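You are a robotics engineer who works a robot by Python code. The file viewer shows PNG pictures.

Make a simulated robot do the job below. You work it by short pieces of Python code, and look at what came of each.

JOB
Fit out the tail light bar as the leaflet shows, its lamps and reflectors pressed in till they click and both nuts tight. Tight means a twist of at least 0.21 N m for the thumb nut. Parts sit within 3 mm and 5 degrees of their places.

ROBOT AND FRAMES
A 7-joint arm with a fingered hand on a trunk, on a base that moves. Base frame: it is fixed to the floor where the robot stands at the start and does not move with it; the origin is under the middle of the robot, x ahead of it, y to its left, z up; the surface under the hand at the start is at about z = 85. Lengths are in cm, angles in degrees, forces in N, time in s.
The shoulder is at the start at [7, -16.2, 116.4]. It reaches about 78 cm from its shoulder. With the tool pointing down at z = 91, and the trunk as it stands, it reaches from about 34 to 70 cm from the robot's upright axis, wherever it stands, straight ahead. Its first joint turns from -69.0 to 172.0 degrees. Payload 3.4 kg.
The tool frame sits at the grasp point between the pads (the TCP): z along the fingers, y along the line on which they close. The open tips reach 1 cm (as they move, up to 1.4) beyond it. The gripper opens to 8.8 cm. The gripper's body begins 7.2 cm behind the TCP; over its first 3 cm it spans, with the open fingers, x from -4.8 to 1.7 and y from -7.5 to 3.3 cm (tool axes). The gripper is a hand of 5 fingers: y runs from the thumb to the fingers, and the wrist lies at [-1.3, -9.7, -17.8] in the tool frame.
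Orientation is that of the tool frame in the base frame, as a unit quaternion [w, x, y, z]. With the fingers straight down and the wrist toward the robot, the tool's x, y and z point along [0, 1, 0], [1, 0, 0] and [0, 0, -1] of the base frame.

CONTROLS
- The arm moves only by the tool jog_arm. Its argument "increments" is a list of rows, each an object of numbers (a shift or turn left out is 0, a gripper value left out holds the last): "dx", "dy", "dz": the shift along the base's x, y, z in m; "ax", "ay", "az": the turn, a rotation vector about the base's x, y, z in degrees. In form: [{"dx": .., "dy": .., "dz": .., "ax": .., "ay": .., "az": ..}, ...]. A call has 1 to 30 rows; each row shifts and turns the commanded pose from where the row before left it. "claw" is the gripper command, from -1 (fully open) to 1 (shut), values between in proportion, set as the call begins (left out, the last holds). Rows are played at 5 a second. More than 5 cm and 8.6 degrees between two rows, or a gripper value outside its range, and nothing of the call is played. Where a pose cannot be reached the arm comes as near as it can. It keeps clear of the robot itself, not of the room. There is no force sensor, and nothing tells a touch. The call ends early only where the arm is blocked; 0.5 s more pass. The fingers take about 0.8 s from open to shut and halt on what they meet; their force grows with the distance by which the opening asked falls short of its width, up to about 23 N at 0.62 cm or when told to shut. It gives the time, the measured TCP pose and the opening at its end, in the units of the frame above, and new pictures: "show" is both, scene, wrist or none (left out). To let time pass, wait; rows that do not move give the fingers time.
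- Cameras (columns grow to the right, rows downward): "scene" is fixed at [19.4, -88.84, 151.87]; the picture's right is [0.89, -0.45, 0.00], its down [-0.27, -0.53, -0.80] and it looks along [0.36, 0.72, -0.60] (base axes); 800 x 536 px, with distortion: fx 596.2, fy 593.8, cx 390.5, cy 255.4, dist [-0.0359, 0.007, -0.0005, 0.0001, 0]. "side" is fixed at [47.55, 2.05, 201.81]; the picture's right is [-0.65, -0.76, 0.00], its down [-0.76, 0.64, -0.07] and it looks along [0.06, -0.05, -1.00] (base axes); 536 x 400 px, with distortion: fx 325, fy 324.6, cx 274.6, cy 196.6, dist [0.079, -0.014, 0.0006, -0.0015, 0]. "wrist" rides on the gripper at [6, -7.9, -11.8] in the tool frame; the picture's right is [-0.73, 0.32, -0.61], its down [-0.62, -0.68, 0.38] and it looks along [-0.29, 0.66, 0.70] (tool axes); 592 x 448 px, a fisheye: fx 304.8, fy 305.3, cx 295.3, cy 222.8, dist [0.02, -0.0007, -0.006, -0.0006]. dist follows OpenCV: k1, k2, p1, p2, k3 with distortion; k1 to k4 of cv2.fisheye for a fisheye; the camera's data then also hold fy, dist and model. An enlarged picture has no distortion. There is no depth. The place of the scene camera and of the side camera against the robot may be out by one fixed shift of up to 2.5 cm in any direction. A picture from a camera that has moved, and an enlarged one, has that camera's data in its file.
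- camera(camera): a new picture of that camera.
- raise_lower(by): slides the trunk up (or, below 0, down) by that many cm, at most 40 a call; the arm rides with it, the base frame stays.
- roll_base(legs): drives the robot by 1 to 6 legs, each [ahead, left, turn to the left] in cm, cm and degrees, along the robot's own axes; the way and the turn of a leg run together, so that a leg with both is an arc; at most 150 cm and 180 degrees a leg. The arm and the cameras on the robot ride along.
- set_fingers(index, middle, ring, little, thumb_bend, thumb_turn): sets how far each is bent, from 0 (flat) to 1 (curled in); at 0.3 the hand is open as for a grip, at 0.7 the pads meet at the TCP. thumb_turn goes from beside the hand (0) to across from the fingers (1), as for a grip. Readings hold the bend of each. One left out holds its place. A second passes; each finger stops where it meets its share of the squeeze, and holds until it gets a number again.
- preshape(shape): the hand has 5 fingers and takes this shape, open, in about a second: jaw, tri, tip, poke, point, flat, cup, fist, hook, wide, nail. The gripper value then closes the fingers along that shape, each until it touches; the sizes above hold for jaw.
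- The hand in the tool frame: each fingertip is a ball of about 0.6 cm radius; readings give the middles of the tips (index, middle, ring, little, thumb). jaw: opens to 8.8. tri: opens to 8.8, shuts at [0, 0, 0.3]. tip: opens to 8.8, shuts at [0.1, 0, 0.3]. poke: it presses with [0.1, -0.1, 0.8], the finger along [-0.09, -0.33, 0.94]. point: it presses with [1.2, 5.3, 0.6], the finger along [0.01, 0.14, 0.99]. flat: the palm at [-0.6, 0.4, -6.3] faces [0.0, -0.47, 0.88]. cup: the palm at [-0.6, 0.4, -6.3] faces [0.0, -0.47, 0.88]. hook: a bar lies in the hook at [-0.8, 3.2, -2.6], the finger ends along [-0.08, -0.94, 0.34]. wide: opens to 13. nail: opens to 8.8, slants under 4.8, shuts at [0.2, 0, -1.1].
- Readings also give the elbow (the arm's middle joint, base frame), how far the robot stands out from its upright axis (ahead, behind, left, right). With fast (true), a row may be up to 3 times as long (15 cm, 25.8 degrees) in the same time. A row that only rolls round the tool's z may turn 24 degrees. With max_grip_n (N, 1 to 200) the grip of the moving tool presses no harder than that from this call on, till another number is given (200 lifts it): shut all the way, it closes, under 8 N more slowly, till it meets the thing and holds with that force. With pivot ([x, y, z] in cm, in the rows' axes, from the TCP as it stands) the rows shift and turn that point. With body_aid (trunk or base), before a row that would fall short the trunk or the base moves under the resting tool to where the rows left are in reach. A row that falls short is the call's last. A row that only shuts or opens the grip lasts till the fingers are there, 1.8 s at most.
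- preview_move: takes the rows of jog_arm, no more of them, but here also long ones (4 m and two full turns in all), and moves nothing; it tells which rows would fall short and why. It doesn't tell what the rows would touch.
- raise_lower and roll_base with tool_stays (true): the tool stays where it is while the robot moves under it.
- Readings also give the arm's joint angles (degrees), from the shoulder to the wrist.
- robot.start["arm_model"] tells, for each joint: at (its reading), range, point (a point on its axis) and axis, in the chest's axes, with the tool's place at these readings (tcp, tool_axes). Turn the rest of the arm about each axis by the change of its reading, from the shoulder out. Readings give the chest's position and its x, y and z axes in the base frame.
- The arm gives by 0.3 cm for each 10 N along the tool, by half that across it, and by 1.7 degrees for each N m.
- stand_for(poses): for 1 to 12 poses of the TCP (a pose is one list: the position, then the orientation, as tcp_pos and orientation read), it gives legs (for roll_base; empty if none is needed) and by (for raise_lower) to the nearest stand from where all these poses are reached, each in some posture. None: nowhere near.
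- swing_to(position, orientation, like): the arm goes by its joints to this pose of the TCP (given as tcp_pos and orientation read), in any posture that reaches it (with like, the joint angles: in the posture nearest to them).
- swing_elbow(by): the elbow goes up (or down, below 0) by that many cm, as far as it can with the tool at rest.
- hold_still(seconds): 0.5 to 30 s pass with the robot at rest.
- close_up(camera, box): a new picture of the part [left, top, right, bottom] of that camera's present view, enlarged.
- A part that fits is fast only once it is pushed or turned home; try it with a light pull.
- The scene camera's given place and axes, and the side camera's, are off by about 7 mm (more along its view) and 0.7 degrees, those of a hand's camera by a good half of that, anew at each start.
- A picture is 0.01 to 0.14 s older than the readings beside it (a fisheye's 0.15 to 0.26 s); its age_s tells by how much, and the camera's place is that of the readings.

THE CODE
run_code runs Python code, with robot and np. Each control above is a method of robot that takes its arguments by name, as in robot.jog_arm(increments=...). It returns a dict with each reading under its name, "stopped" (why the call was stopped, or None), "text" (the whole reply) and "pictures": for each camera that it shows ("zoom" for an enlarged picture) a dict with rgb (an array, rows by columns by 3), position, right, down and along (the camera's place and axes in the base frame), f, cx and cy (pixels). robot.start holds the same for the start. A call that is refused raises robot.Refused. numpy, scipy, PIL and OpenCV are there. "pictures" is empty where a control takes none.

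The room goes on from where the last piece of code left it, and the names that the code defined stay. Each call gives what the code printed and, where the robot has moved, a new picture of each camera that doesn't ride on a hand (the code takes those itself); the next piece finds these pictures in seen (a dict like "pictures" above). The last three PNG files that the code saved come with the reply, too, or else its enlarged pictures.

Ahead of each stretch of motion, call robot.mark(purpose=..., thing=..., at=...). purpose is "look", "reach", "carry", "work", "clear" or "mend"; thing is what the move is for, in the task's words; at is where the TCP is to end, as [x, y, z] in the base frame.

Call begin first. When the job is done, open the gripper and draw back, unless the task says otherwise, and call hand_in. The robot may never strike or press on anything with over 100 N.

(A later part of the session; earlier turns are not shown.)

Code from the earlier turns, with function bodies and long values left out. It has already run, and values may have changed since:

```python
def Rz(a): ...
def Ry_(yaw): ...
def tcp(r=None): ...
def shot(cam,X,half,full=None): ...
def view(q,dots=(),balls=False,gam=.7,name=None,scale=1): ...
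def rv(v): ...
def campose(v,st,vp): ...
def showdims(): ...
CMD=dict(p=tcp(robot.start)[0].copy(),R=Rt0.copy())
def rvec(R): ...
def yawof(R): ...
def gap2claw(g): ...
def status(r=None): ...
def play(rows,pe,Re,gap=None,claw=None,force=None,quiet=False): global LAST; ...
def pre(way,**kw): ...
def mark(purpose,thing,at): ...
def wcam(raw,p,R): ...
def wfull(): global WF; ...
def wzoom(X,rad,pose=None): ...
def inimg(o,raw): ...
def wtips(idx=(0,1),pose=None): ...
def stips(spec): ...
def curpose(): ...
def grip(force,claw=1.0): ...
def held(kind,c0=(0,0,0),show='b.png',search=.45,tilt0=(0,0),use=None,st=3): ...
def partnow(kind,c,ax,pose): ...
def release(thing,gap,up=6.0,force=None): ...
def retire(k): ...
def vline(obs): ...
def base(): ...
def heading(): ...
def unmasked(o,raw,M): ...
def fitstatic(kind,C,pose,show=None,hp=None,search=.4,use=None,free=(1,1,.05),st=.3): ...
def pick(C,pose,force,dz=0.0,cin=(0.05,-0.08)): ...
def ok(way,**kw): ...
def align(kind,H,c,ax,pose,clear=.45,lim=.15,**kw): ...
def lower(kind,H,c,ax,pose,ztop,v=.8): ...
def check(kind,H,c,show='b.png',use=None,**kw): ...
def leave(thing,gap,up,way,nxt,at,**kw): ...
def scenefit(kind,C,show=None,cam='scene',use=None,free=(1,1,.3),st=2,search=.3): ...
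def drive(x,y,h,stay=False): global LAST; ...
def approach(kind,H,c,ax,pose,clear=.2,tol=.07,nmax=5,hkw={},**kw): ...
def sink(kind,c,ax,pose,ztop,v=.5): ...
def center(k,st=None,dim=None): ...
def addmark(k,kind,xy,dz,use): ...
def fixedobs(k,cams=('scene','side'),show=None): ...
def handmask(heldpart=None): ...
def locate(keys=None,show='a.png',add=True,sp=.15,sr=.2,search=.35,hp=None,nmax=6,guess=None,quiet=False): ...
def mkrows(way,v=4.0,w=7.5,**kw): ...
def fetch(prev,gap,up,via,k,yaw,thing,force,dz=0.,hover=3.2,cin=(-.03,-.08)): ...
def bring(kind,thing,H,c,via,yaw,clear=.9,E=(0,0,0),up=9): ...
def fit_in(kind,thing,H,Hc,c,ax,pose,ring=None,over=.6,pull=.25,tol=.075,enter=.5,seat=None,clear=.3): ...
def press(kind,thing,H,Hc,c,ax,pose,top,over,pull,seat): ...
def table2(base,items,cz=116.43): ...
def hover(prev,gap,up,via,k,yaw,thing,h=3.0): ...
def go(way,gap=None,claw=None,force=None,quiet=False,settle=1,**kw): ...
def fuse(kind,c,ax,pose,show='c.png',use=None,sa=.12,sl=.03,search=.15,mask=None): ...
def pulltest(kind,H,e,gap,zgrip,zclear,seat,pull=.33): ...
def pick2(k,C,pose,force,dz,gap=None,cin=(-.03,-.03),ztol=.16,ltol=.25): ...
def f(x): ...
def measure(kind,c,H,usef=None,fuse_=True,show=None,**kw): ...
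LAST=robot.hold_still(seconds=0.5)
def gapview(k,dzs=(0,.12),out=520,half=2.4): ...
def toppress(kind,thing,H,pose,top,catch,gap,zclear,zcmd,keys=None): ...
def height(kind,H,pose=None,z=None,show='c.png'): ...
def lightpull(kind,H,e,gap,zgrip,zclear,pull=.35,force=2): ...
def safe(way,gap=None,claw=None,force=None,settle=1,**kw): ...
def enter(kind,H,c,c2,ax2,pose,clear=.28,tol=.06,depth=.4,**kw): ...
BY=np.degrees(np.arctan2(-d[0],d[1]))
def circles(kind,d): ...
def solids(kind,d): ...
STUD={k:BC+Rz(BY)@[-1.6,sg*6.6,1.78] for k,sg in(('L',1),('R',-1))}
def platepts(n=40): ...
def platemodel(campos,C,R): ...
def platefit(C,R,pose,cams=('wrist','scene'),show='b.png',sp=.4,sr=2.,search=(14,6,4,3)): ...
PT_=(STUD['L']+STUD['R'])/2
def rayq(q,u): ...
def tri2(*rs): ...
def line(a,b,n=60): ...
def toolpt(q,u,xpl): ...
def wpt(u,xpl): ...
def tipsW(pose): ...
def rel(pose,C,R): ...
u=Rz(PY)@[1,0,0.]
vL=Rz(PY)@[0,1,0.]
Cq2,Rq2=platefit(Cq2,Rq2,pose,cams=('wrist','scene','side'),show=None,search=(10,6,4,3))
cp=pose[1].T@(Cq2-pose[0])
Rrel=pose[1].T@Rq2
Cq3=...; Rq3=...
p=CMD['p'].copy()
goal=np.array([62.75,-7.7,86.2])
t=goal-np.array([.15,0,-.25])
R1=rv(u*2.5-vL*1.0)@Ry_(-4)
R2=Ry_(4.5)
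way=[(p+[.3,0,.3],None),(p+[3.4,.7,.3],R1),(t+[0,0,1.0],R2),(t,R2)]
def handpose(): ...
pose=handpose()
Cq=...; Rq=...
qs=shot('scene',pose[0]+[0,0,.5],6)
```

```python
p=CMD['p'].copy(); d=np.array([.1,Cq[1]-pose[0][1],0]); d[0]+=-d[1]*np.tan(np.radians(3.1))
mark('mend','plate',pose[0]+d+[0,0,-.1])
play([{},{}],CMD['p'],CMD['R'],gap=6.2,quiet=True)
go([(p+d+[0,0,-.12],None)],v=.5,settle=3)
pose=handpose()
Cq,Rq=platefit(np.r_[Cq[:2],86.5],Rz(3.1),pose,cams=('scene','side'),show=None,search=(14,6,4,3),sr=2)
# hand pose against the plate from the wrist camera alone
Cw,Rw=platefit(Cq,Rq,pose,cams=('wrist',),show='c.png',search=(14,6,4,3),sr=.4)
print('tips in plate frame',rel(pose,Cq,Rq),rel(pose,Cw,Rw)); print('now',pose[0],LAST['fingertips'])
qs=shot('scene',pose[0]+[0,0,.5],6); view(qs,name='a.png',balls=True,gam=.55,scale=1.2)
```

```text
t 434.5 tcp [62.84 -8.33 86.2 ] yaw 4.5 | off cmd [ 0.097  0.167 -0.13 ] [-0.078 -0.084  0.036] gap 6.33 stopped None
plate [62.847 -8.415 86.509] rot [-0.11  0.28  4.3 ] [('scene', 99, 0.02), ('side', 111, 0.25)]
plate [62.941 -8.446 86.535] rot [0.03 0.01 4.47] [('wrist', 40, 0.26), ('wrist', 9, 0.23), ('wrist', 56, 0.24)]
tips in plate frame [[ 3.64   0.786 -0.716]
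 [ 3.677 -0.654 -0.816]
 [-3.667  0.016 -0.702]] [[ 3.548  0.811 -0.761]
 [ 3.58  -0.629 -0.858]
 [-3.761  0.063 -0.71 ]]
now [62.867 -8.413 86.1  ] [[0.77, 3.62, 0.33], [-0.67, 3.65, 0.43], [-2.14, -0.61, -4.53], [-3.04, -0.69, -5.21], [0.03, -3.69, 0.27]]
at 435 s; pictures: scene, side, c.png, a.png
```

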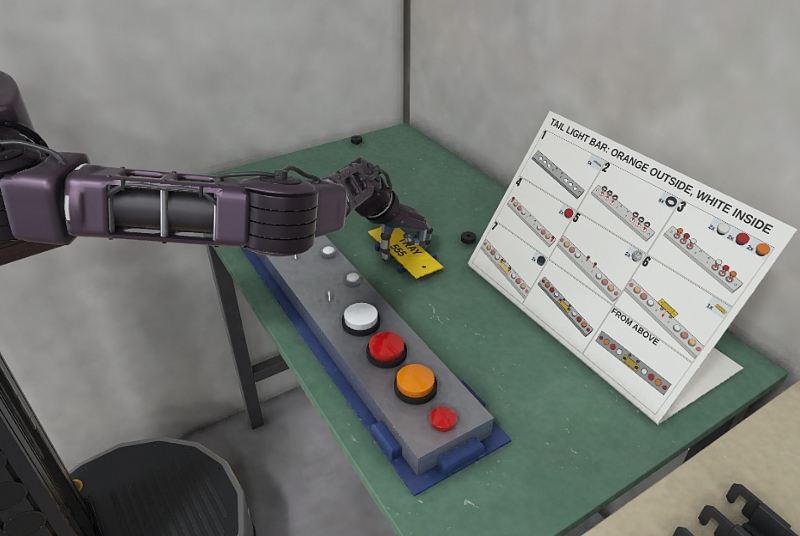

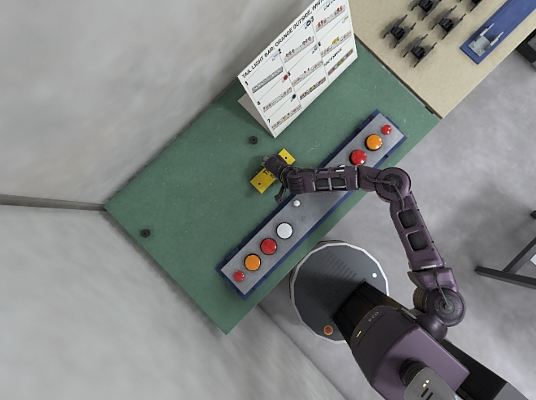

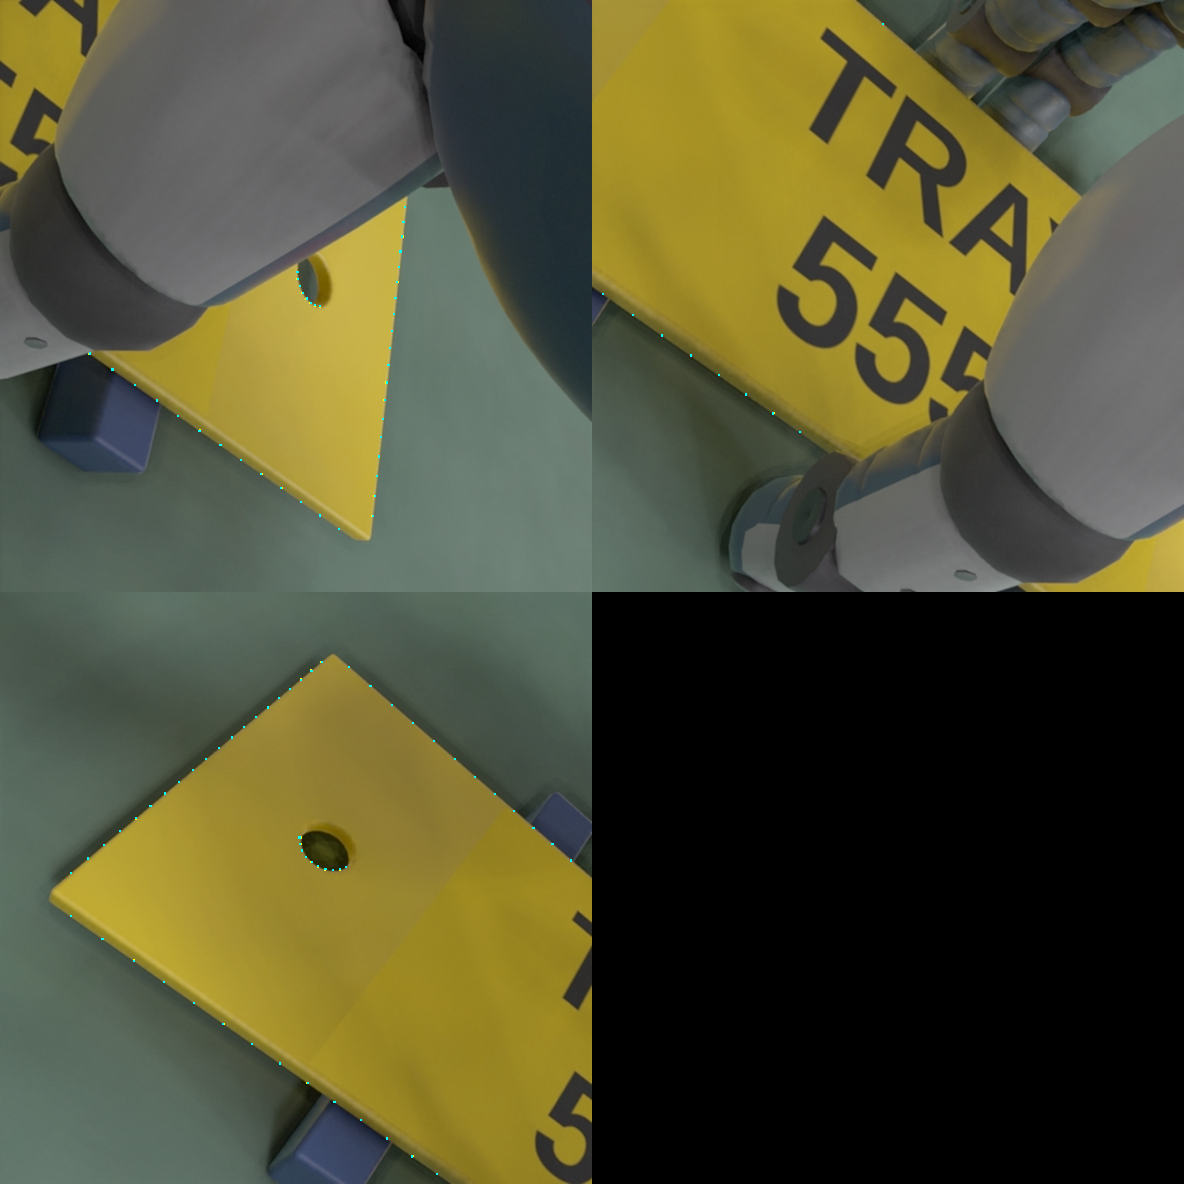

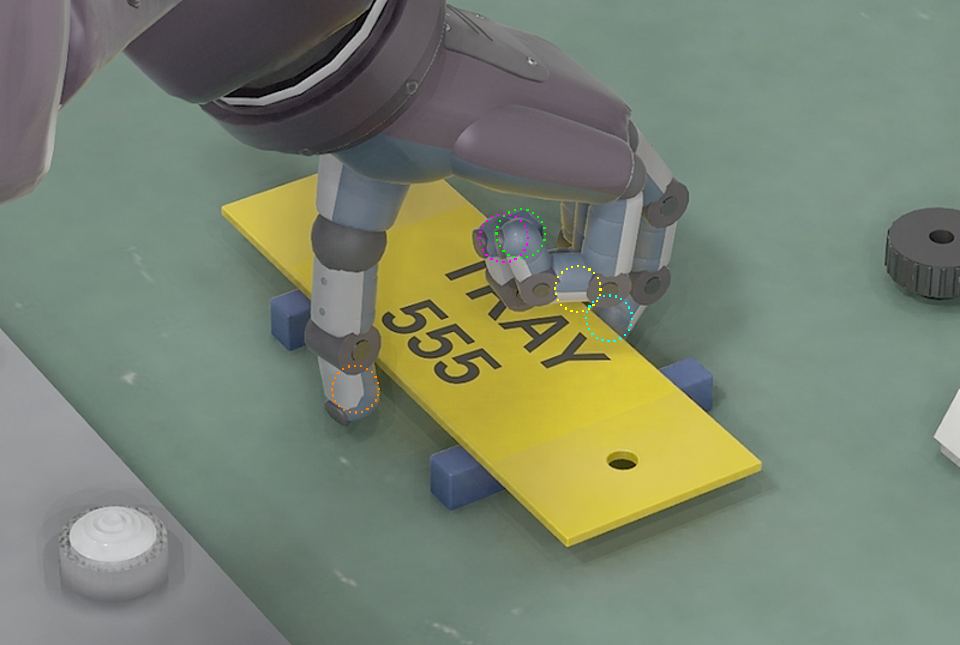

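```python
mark('mend','plate',pose[0]+[0,0,1.])
play([{}]*4,CMD['p'],CMD['R'],gap=4.8,force=4)
go([(CMD['p']+[0,0,1.1],None)],v=.45,settle=4)
pose=handpose()
Cw,Rw=platefit(pose[0]+[.15,0,.7],Rz(3.8)@rv([0,-4,0]),pose,cams=('wrist','scene','side'),show='c.png',search=(20,12,6,4,3),sr=4)
print('tips in plate frame',rel(pose,Cw,Rw)); print('now',pose[0],LAST['fingertips'])
cp=pose[1].T@(Cw-pose[0]); Rrel=pose[1].T@Rw; print(cp)
qs=shot('scene',pose[0]+[0,0,.5],6); view(qs,name='a.png',balls=True,gam=.55,scale=1.2)
```

```text
t 436.1 tcp [62.85 -8.36 86.17] yaw 4.5 | off cmd [ 0.107  0.137 -0.16 ] [-0.078 -0.084 -0.042] gap 4.95 stopped None
t 438.0 tcp [62.83 -8.41 87.22] yaw 4.5 | off cmd [ 0.087  0.087 -0.21 ] [-0.078 -0.084 -0.042] gap 4.92 stopped None
plate [62.92  -8.448 87.892] rot [ 2.15 -5.95  5.95] [('wrist', 37, 0.25), ('wrist', 4, 0.12), ('wrist', 54, 0.24), ('scene', 96, 0.24), ('side', 112, 0.25)]
tips in plate frame [[ 2.807  0.575 -1.312]
 [ 2.554 -0.85  -1.328]
 [-3.355 -0.002 -0.637]]
now [62.862 -8.453 87.16 ] [[0.69, 2.97, 0.26], [-0.74, 2.76, 0.35], [-2.08, -0.41, -5.22], [-3.13, -0.63, -5.55], [-0.06, -3.21, 0.25]]
[-0.     0.06  -0.732]
at 438 s; pictures: scene, side, c.png, a.png
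```

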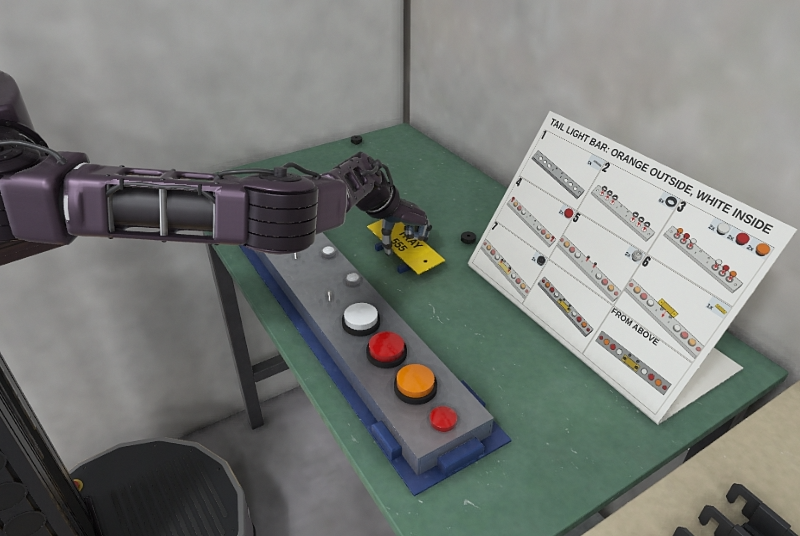

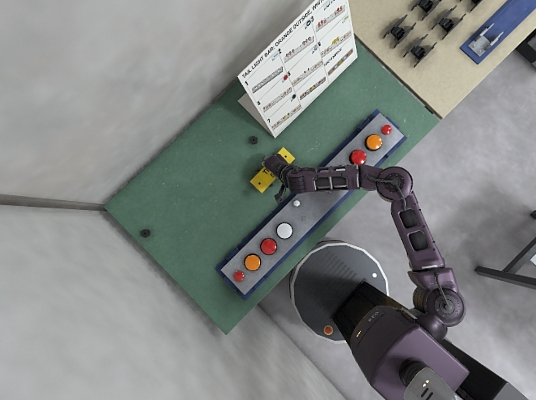

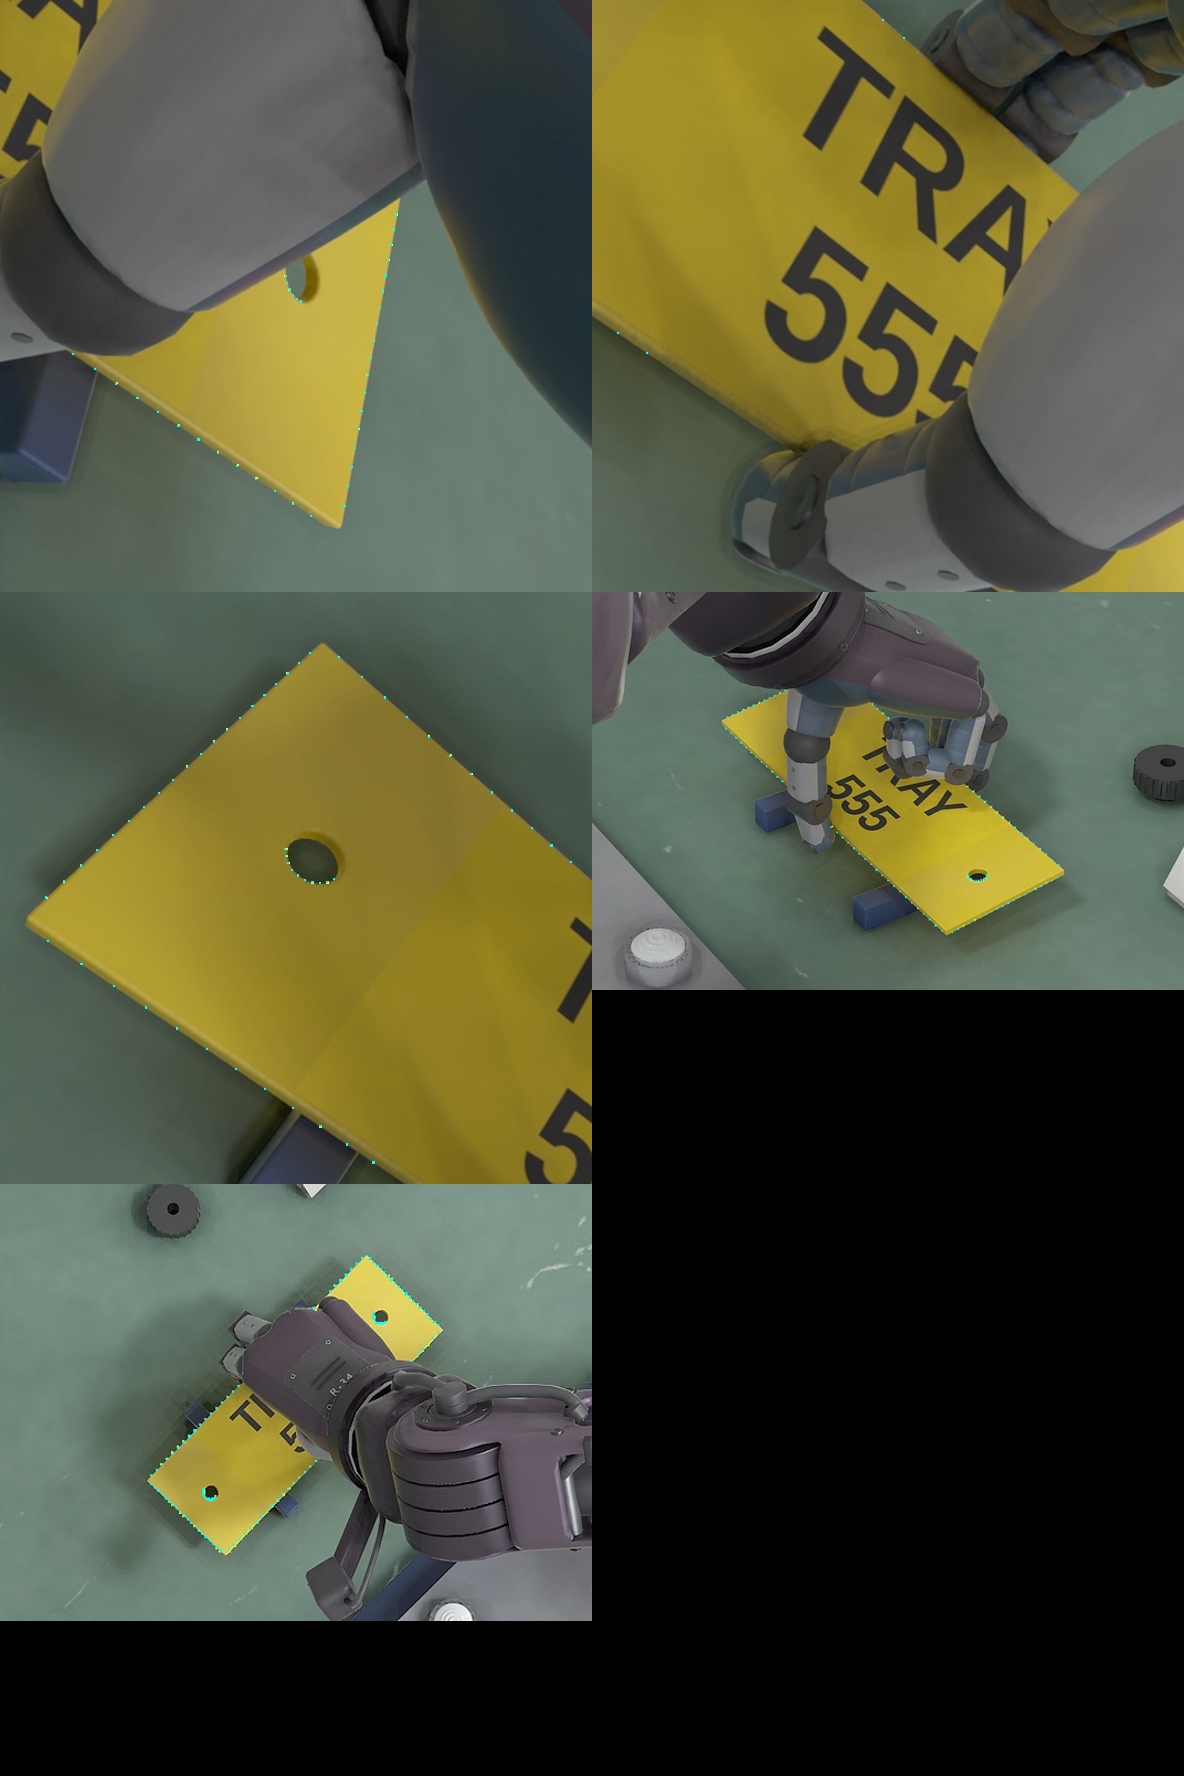

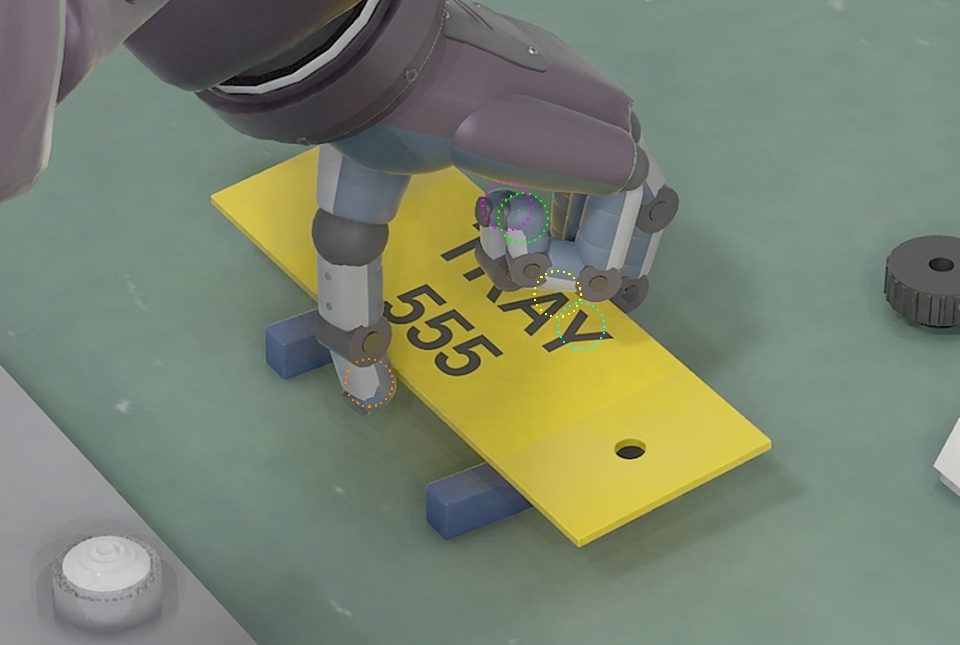

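```python
r=robot.hold_still(seconds=1.5); LAST=r; status()
Cw2,Rw2=platefit(Cw,Rw,pose,cams=('wrist','scene','side'),show=None,search=(12,6,4,3),sr=4)
print(Cw2-Cw,rvec(Rw2@Rw.T)); print('tips in plate frame',rel(pose,Cw2,Rw2))
```

```text
t 439.5 tcp [62.82 -8.4  87.21] yaw 4.5 | off cmd [ 0.077  0.097 -0.22 ] [-0.078 -0.084 -0.042] gap 4.92 stopped None
plate [62.92  -8.447 87.89 ] rot [ 2.15 -5.94  5.95] [('wrist', 37, 0.24), ('wrist', 4, 0.27), ('wrist', 55, 0.23), ('scene', 96, 0.25), ('side', 111, 0.25)]
[-0.     0.001 -0.002] [-0.003  0.01  -0.   ]
tips in plate frame [[ 2.807  0.575 -1.309]
 [ 2.555 -0.851 -1.325]
 [-3.354 -0.002 -0.635]]
at 440 s; pictures: scene, side, 1478_zoom.png, 1479_zoom.png, 1480_zoom.png
```

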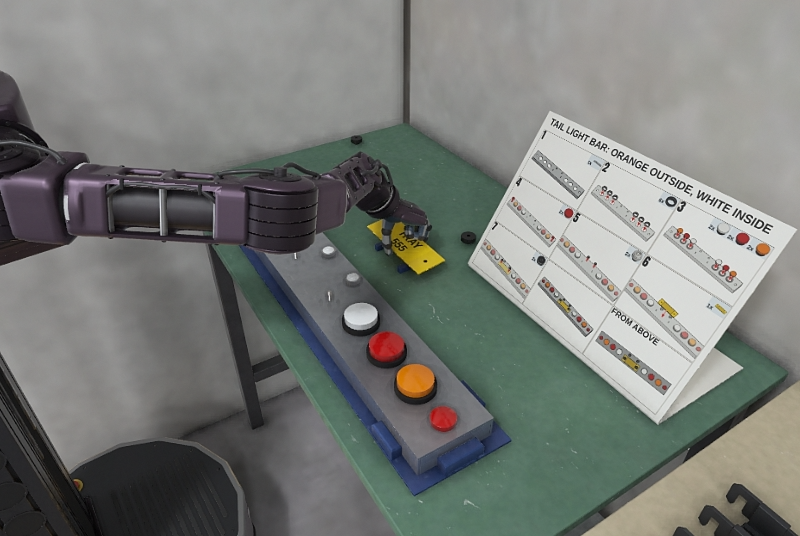

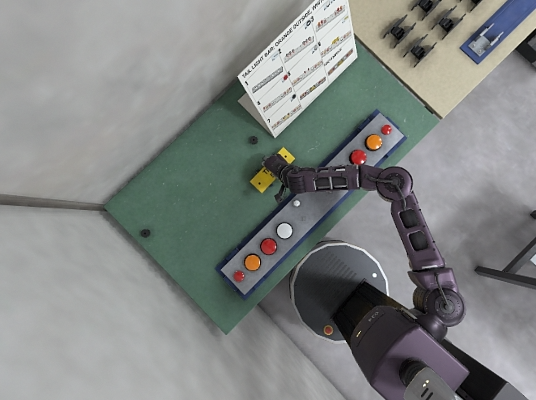

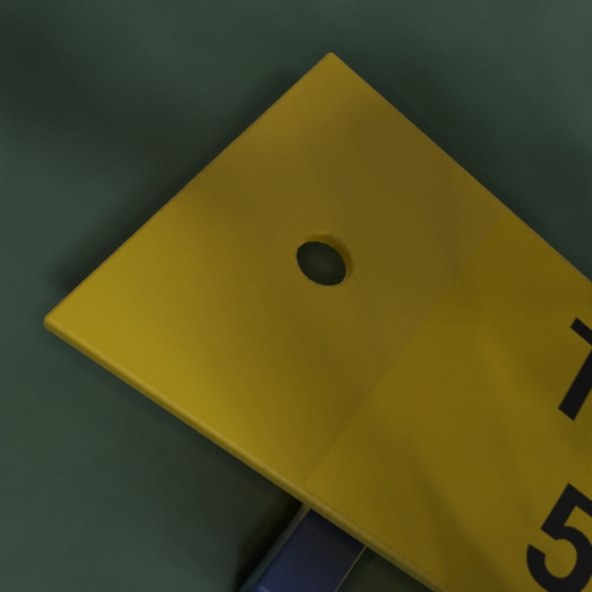

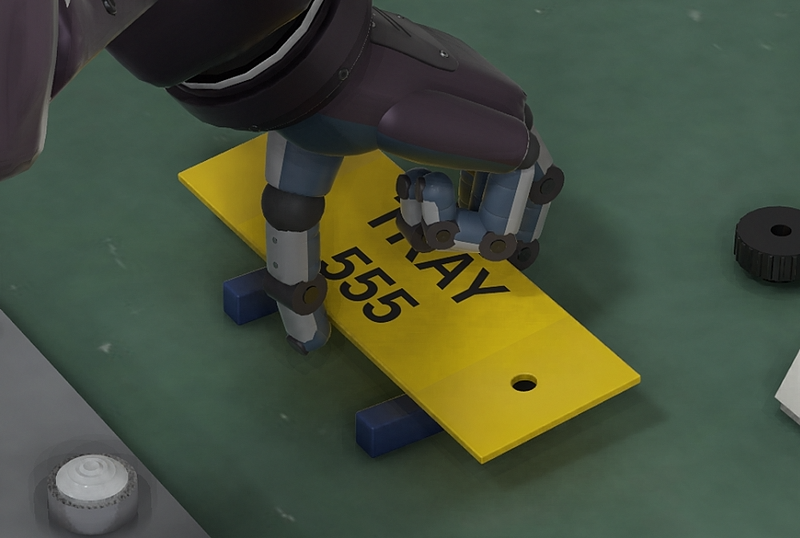

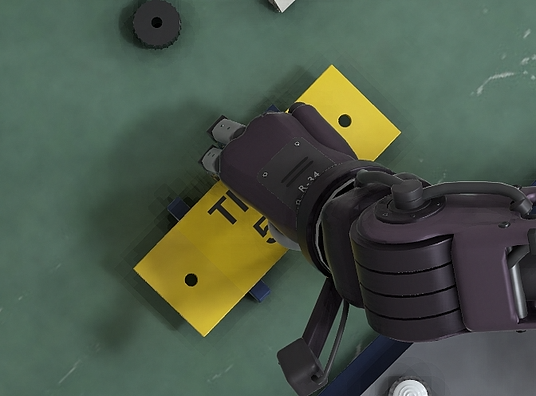

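```python
cp=pose[1].T@(Cw2-pose[0]); Rrel=pose[1].T@Rw2
def minrot(a,b):
    c=np.cross(a,b); s=np.linalg.norm(c); return rv(c/s*np.degrees(np.arctan2(s,a@b))) if s>1e-9 else np.eye(3)
AX=(STUD['L']-STUD['R'])/np.linalg.norm(STUD['L']-STUD['R'])
dR=minrot(Rw2[:,1],AX); Rh=dR@CMD['R']; Rt=dR@pose[1]
def platecmd(zb):
    return np.array([PT_[0],PT_[1],zb+.15])-Rt@(cp+Rrel@[0,0,-.15])
off=np.array([.08,.02,-.28]); t=platecmd(91.3)-off
mark('carry','plate',platecmd(90.4))
p=CMD['p'].copy()
way=[(p+[-.3,0,2.],None),(p+[-4,-.8,5.3],None),(t+[2.5,.4,1.5],Rh),(t,Rh)]
safe(way,settle=3,v=2.0,blend=2.5)
pose=locate(keys=['l3','l4','l2','l5','mL','mR'],show=None)
Cp,Rp=platefit(pose[0]+pose[1]@cp,pose[1]@Rrel,pose,cams=('wrist','scene','side'),show='c.png',search=(16,8,4,3),sr=4)
def holes(C,R): return {k:C+R@[0,s*6.6,-.15] for k,s in (('L',1),('R',-1))}
print({k:(h-STUD[k]) for k,h in holes(Cp,Rp).items()}); print('tips',tipsW(pose)[[0,1,4]])
```

```text
t 443.6 tcp [ 43.63 -11.85  91.  ] yaw 2.4 | off cmd [ 0.069  0.071 -0.149] [-0.041  0.301 -0.251] gap 4.87 stopped None
locate [ 0.04 -0.04 -0.13] [('l3', 92, 0.25), ('l4', 55, 0.23), ('mL', 84, 0.47)]
true-cmd [ 0.11   0.028 -0.279] [-0.   0.5 -0.2]
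plate [ 43.7   -11.874  91.644] rot [ 1.56 -5.98  4.98] [('wrist', 35, 0.26), ('wrist', 8, 0.49), ('wrist', 56, 0.27), ('scene', 78, 0.5), ('side', 118, 0.25)]
{'L': array([-0.093, -0.007,  0.866]), 'R': array([0.095, 0.012, 0.568])}
tips [[ 46.475 -11.046  90.606]
 [ 46.459 -12.522  90.524]
 [ 40.466 -12.102  90.647]]
at 444 s; pictures: scene, side, c.png
```

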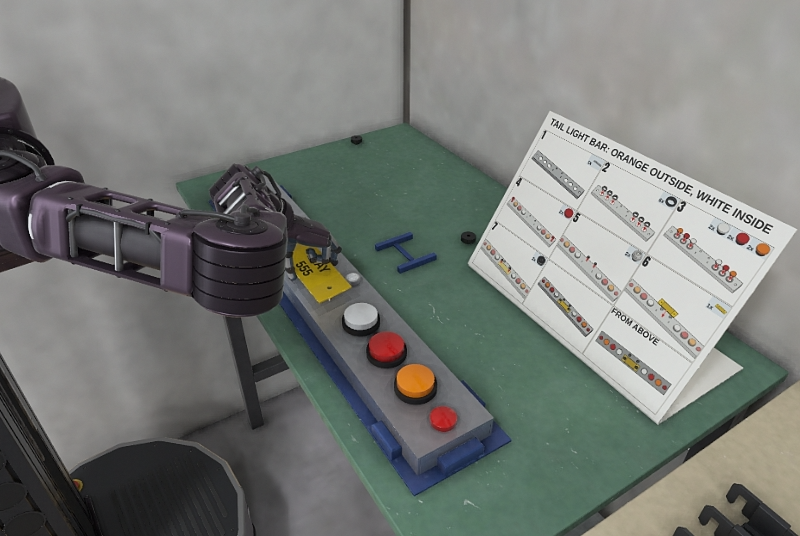

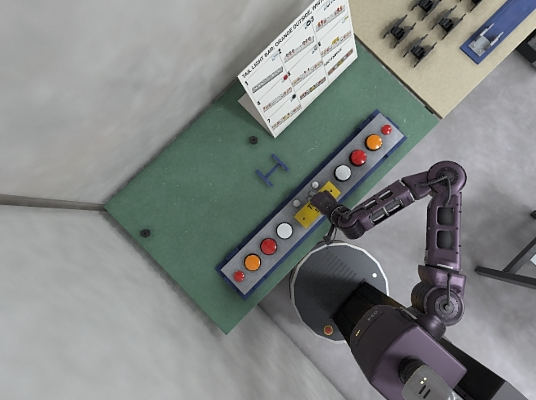

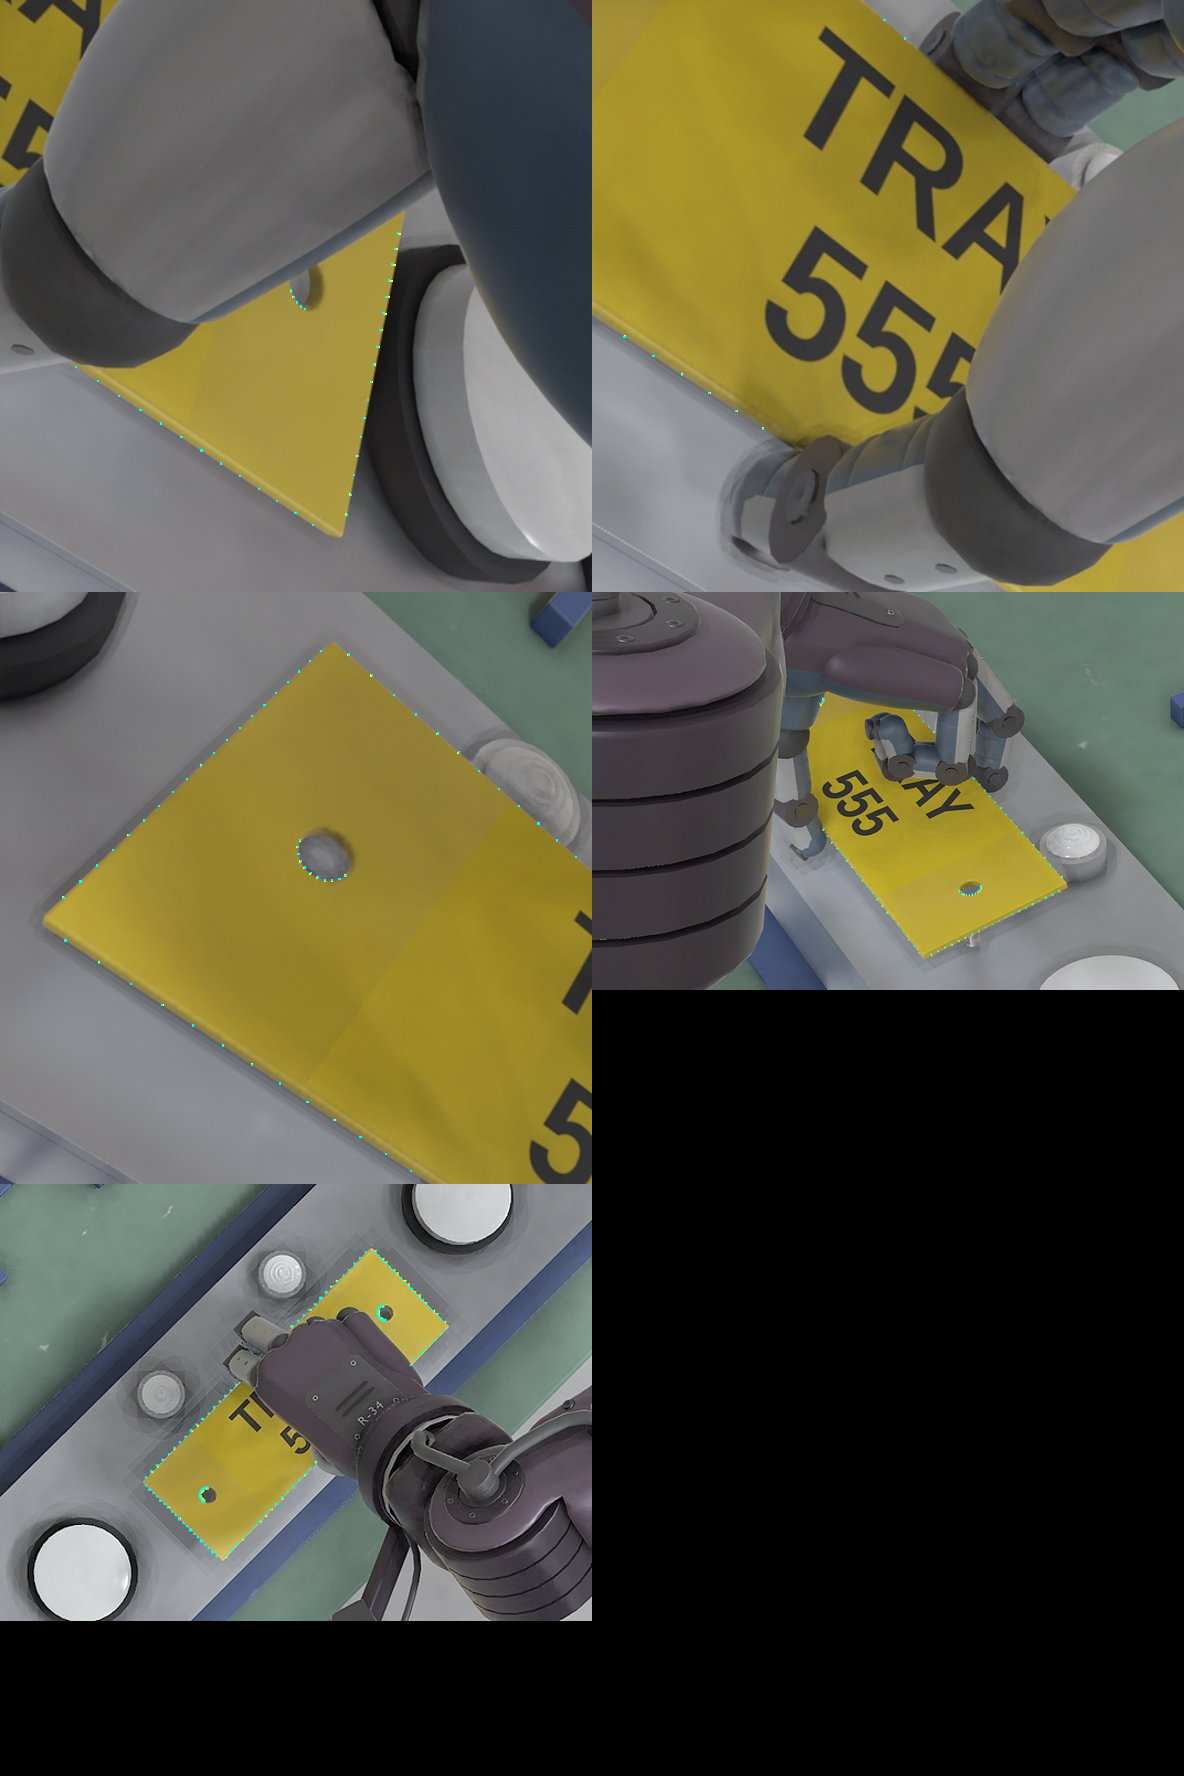

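```python
dR=minrot(Rp[:,1],AX); mid=Cp+Rp@[0,0,-.15]
newmid=pose[0]+dR@(mid-pose[0]); d=np.r_[PT_[:2]-newmid[:2],0]; print(d,rvec(dR))
p=CMD['p'].copy(); Rh=dR@CMD['R']
mark('carry','plate',pose[0]+d+[0,0,-.92])
go([(p+d+[0,0,-.25],Rh),(p+d+[0,0,-.92],Rh)],v=.25,w=.9,blend=.05,settle=3)
pose=locate(keys=['l3','l4','l2','l5','mL','mR'],show=None)
Cp,Rp=platefit(Cp+[0,0,-.9],dR@Rp,pose,cams=('wrist','scene','side'),show='c.png',search=(16,8,4,3),sr=4)
print({k:(h-STUD[k]) for k,h in holes(Cp,Rp).items()}); print('tips',tipsW(pose)[[0,1,4]])
view(shot('scene',STUD['R'],2.5),name='a.png')
raw=wzoom(STUD['L'],1.5,pose); view(wcam(raw,*pose),name='b.png')
```

```text
[-0.    -0.016  0.   ] [-1.288 -0.095 -0.822]
t 446.2 tcp [ 43.52 -11.99  90.12] yaw 1.9 | off cmd [-0.041 -0.054 -0.109] [0.114 0.361 0.001] gap 4.84 stopped None
locate [ 0.09  0.11 -0.08] [('l3', 92, 0.24), ('l4', 44, 0.17), ('mL', 133, 0.49)]
true-cmd [ 0.051  0.052 -0.191] [ 0.   0.5 -0.1]
plate [ 43.653 -11.831  90.836] rot [ 0.37 -6.01  4.63] [('wrist', 30, 0.23), ('wrist', 7, 0.23), ('wrist', 57, 0.24), ('scene', 76, 0.65), ('side', 119, 0.24)]
{'L': array([-0.093,  0.039, -0.077]), 'R': array([ 0.   ,  0.046, -0.105])}
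tips [[ 46.475 -11.052  89.687]
 [ 46.203 -12.582  89.72 ]
 [ 40.404 -12.057  89.816]]
at 446 s; pictures: scene, side, c.png, a.png, b.png
```

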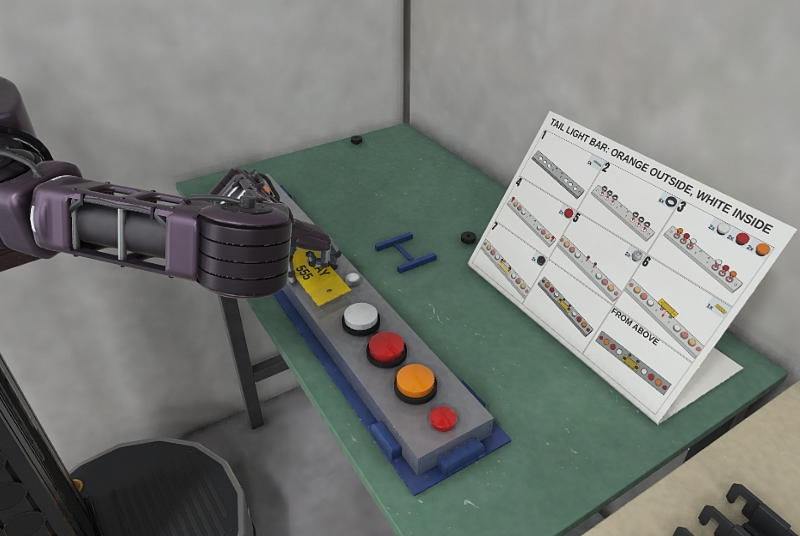

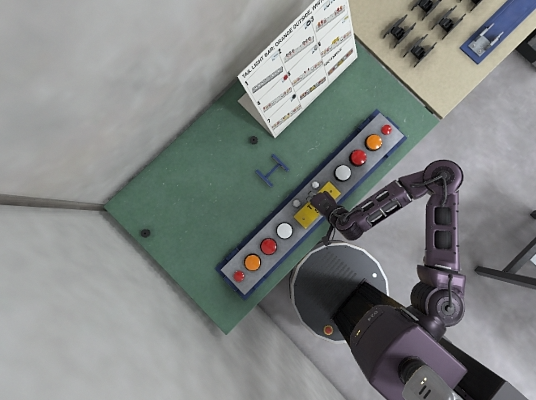

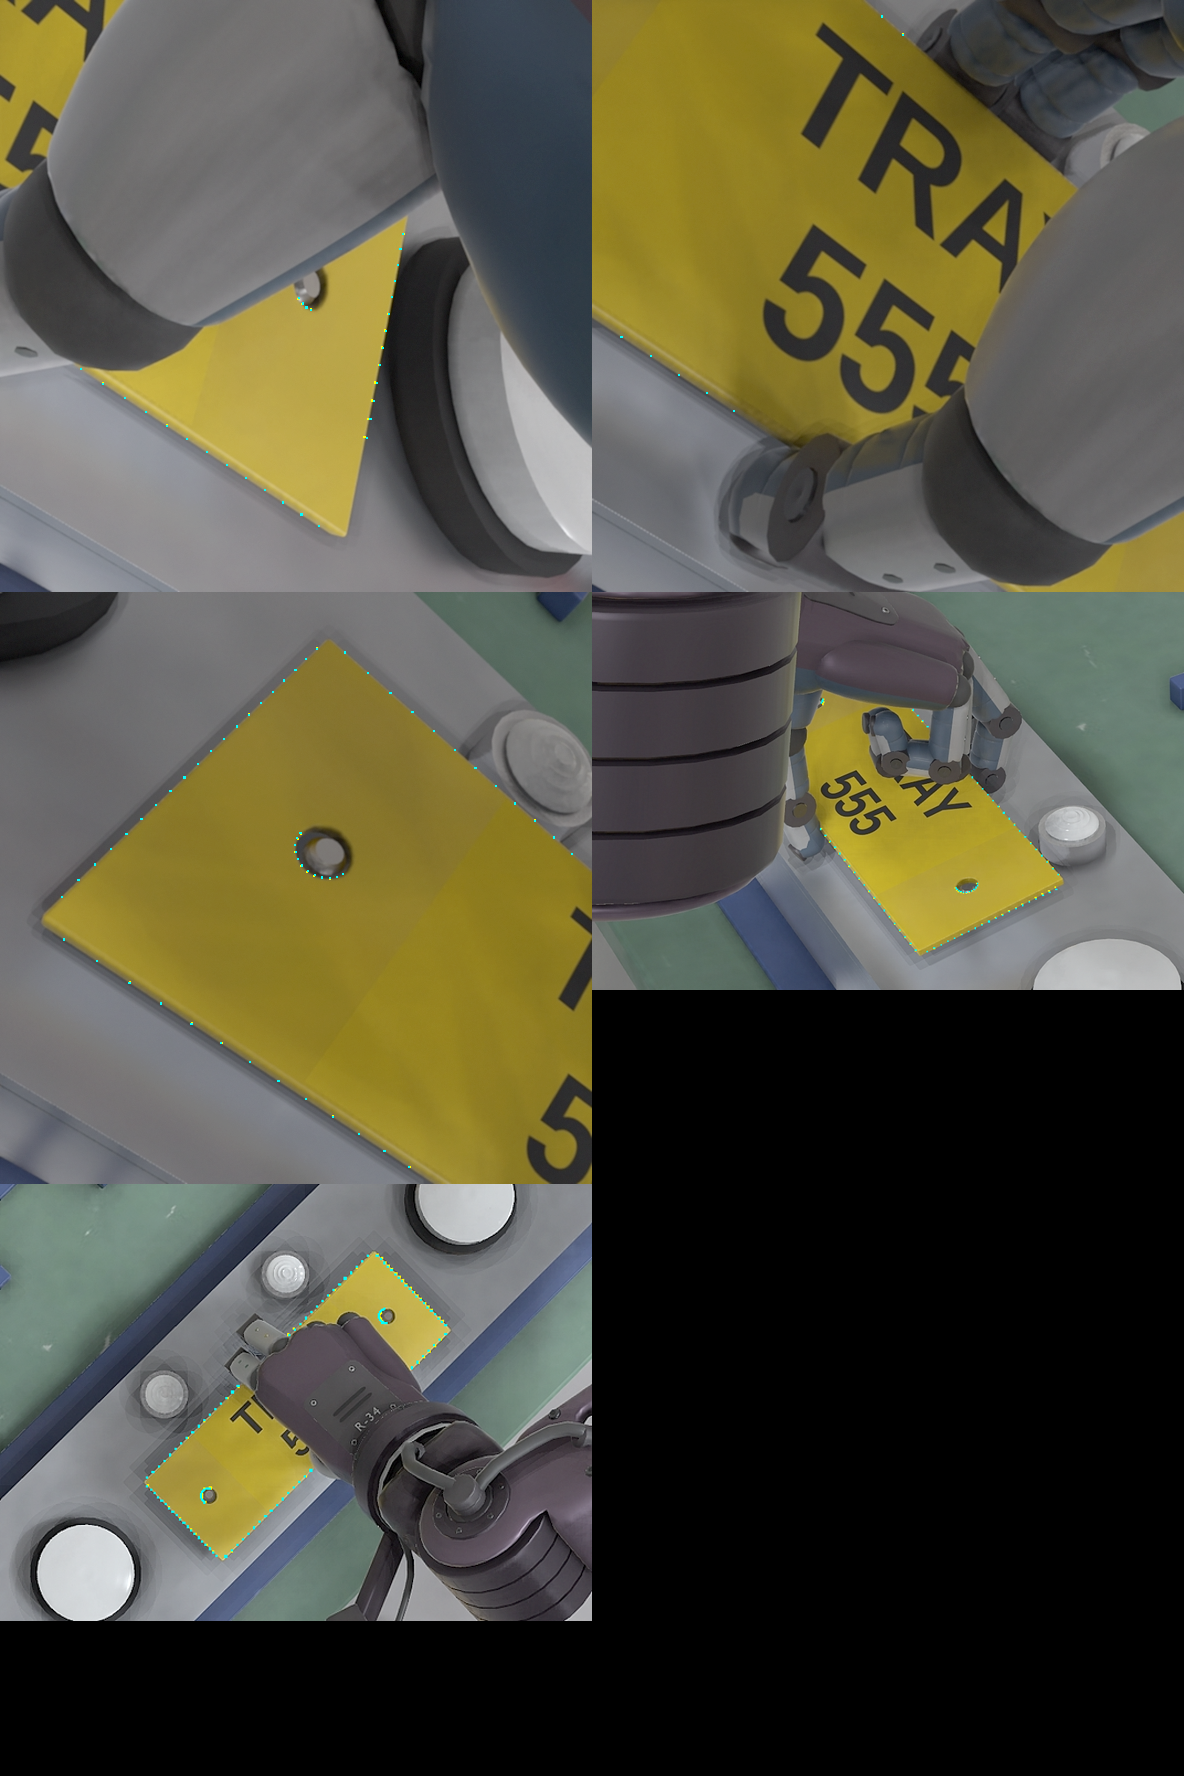

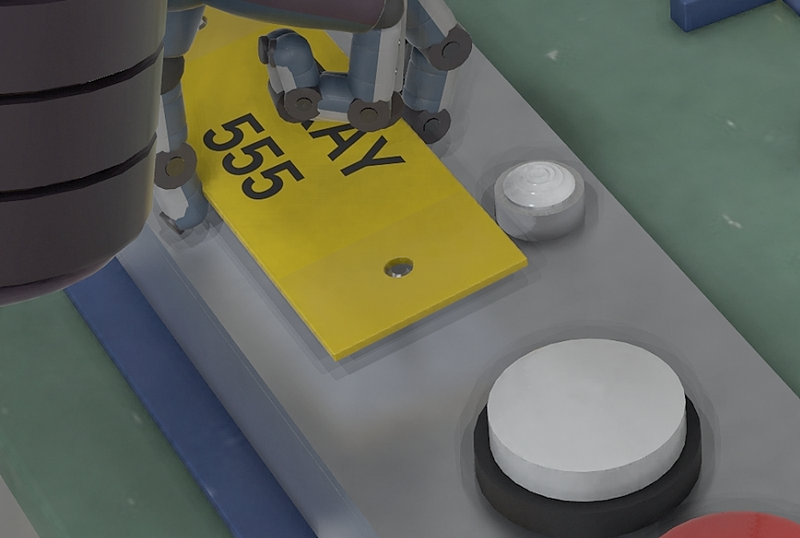

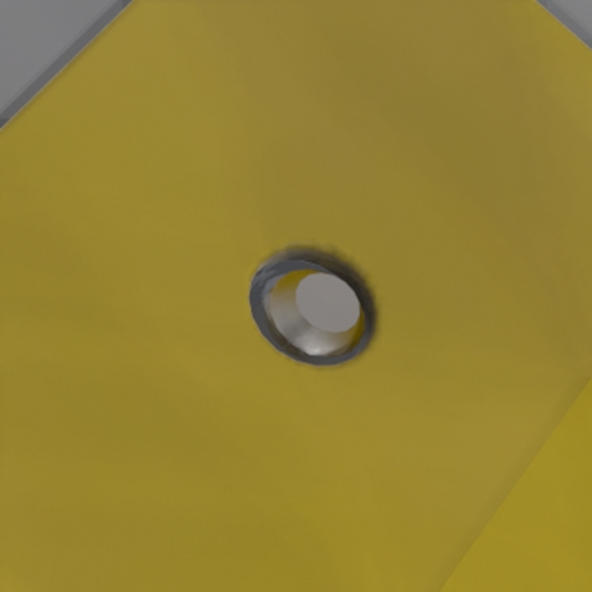

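```python
mark('carry','plate',pose[0]+[0,0,-.12])
go([(CMD['p']+[.03,-.02,-.13],None)],v=.15,settle=0,quiet=True)
mark('clear','plate',pose[0]+[0,0,-.12])
play([{}]*3,CMD['p'],CMD['R'],gap=6.7)
pose=locate(keys=['l3','l4','l2','l5','mL','mR'],show=None)
Cp,Rp=platefit(np.r_[PT_[:2],89.3],Rz(BY),pose,cams=('wrist','scene','side'),show='c.png',search=(16,8,4,3),sr=4)
print({k:(h-STUD[k]) for k,h in holes(Cp,Rp).items()}); print('tips',tipsW(pose)[[0,1,4]])
```

```text
t 448.3 tcp [ 43.6  -11.87  89.98] yaw 1.9 | off cmd [ 0.009  0.086 -0.119] [0.197 0.281 0.003] gap 7.0 stopped None
locate [ 0.02  0.05 -0.05] [('l3', 92, 0.25), ('l4', 42, 0.23), ('mL', 154, 0.49)]
true-cmd [ 0.025  0.135 -0.172] [ 0.   0.4 -0.1]
plate [ 43.605 -11.791  89.321] rot [0.27 0.74 4.26] [('wrist', 25, 0.49), ('wrist', 14, 0.39), ('wrist', 59, 0.25), ('scene', 97, 0.75), ('side', 118, 0.48)]
{'L': array([-0.114,  0.082, -1.574]), 'R': array([-0.108,  0.082, -1.642])}
tips [[ 47.562 -11.036  89.578]
 [ 47.547 -12.487  89.607]
 [ 39.589 -12.028  89.714]]
at 448 s; pictures: scene, side, c.png
```

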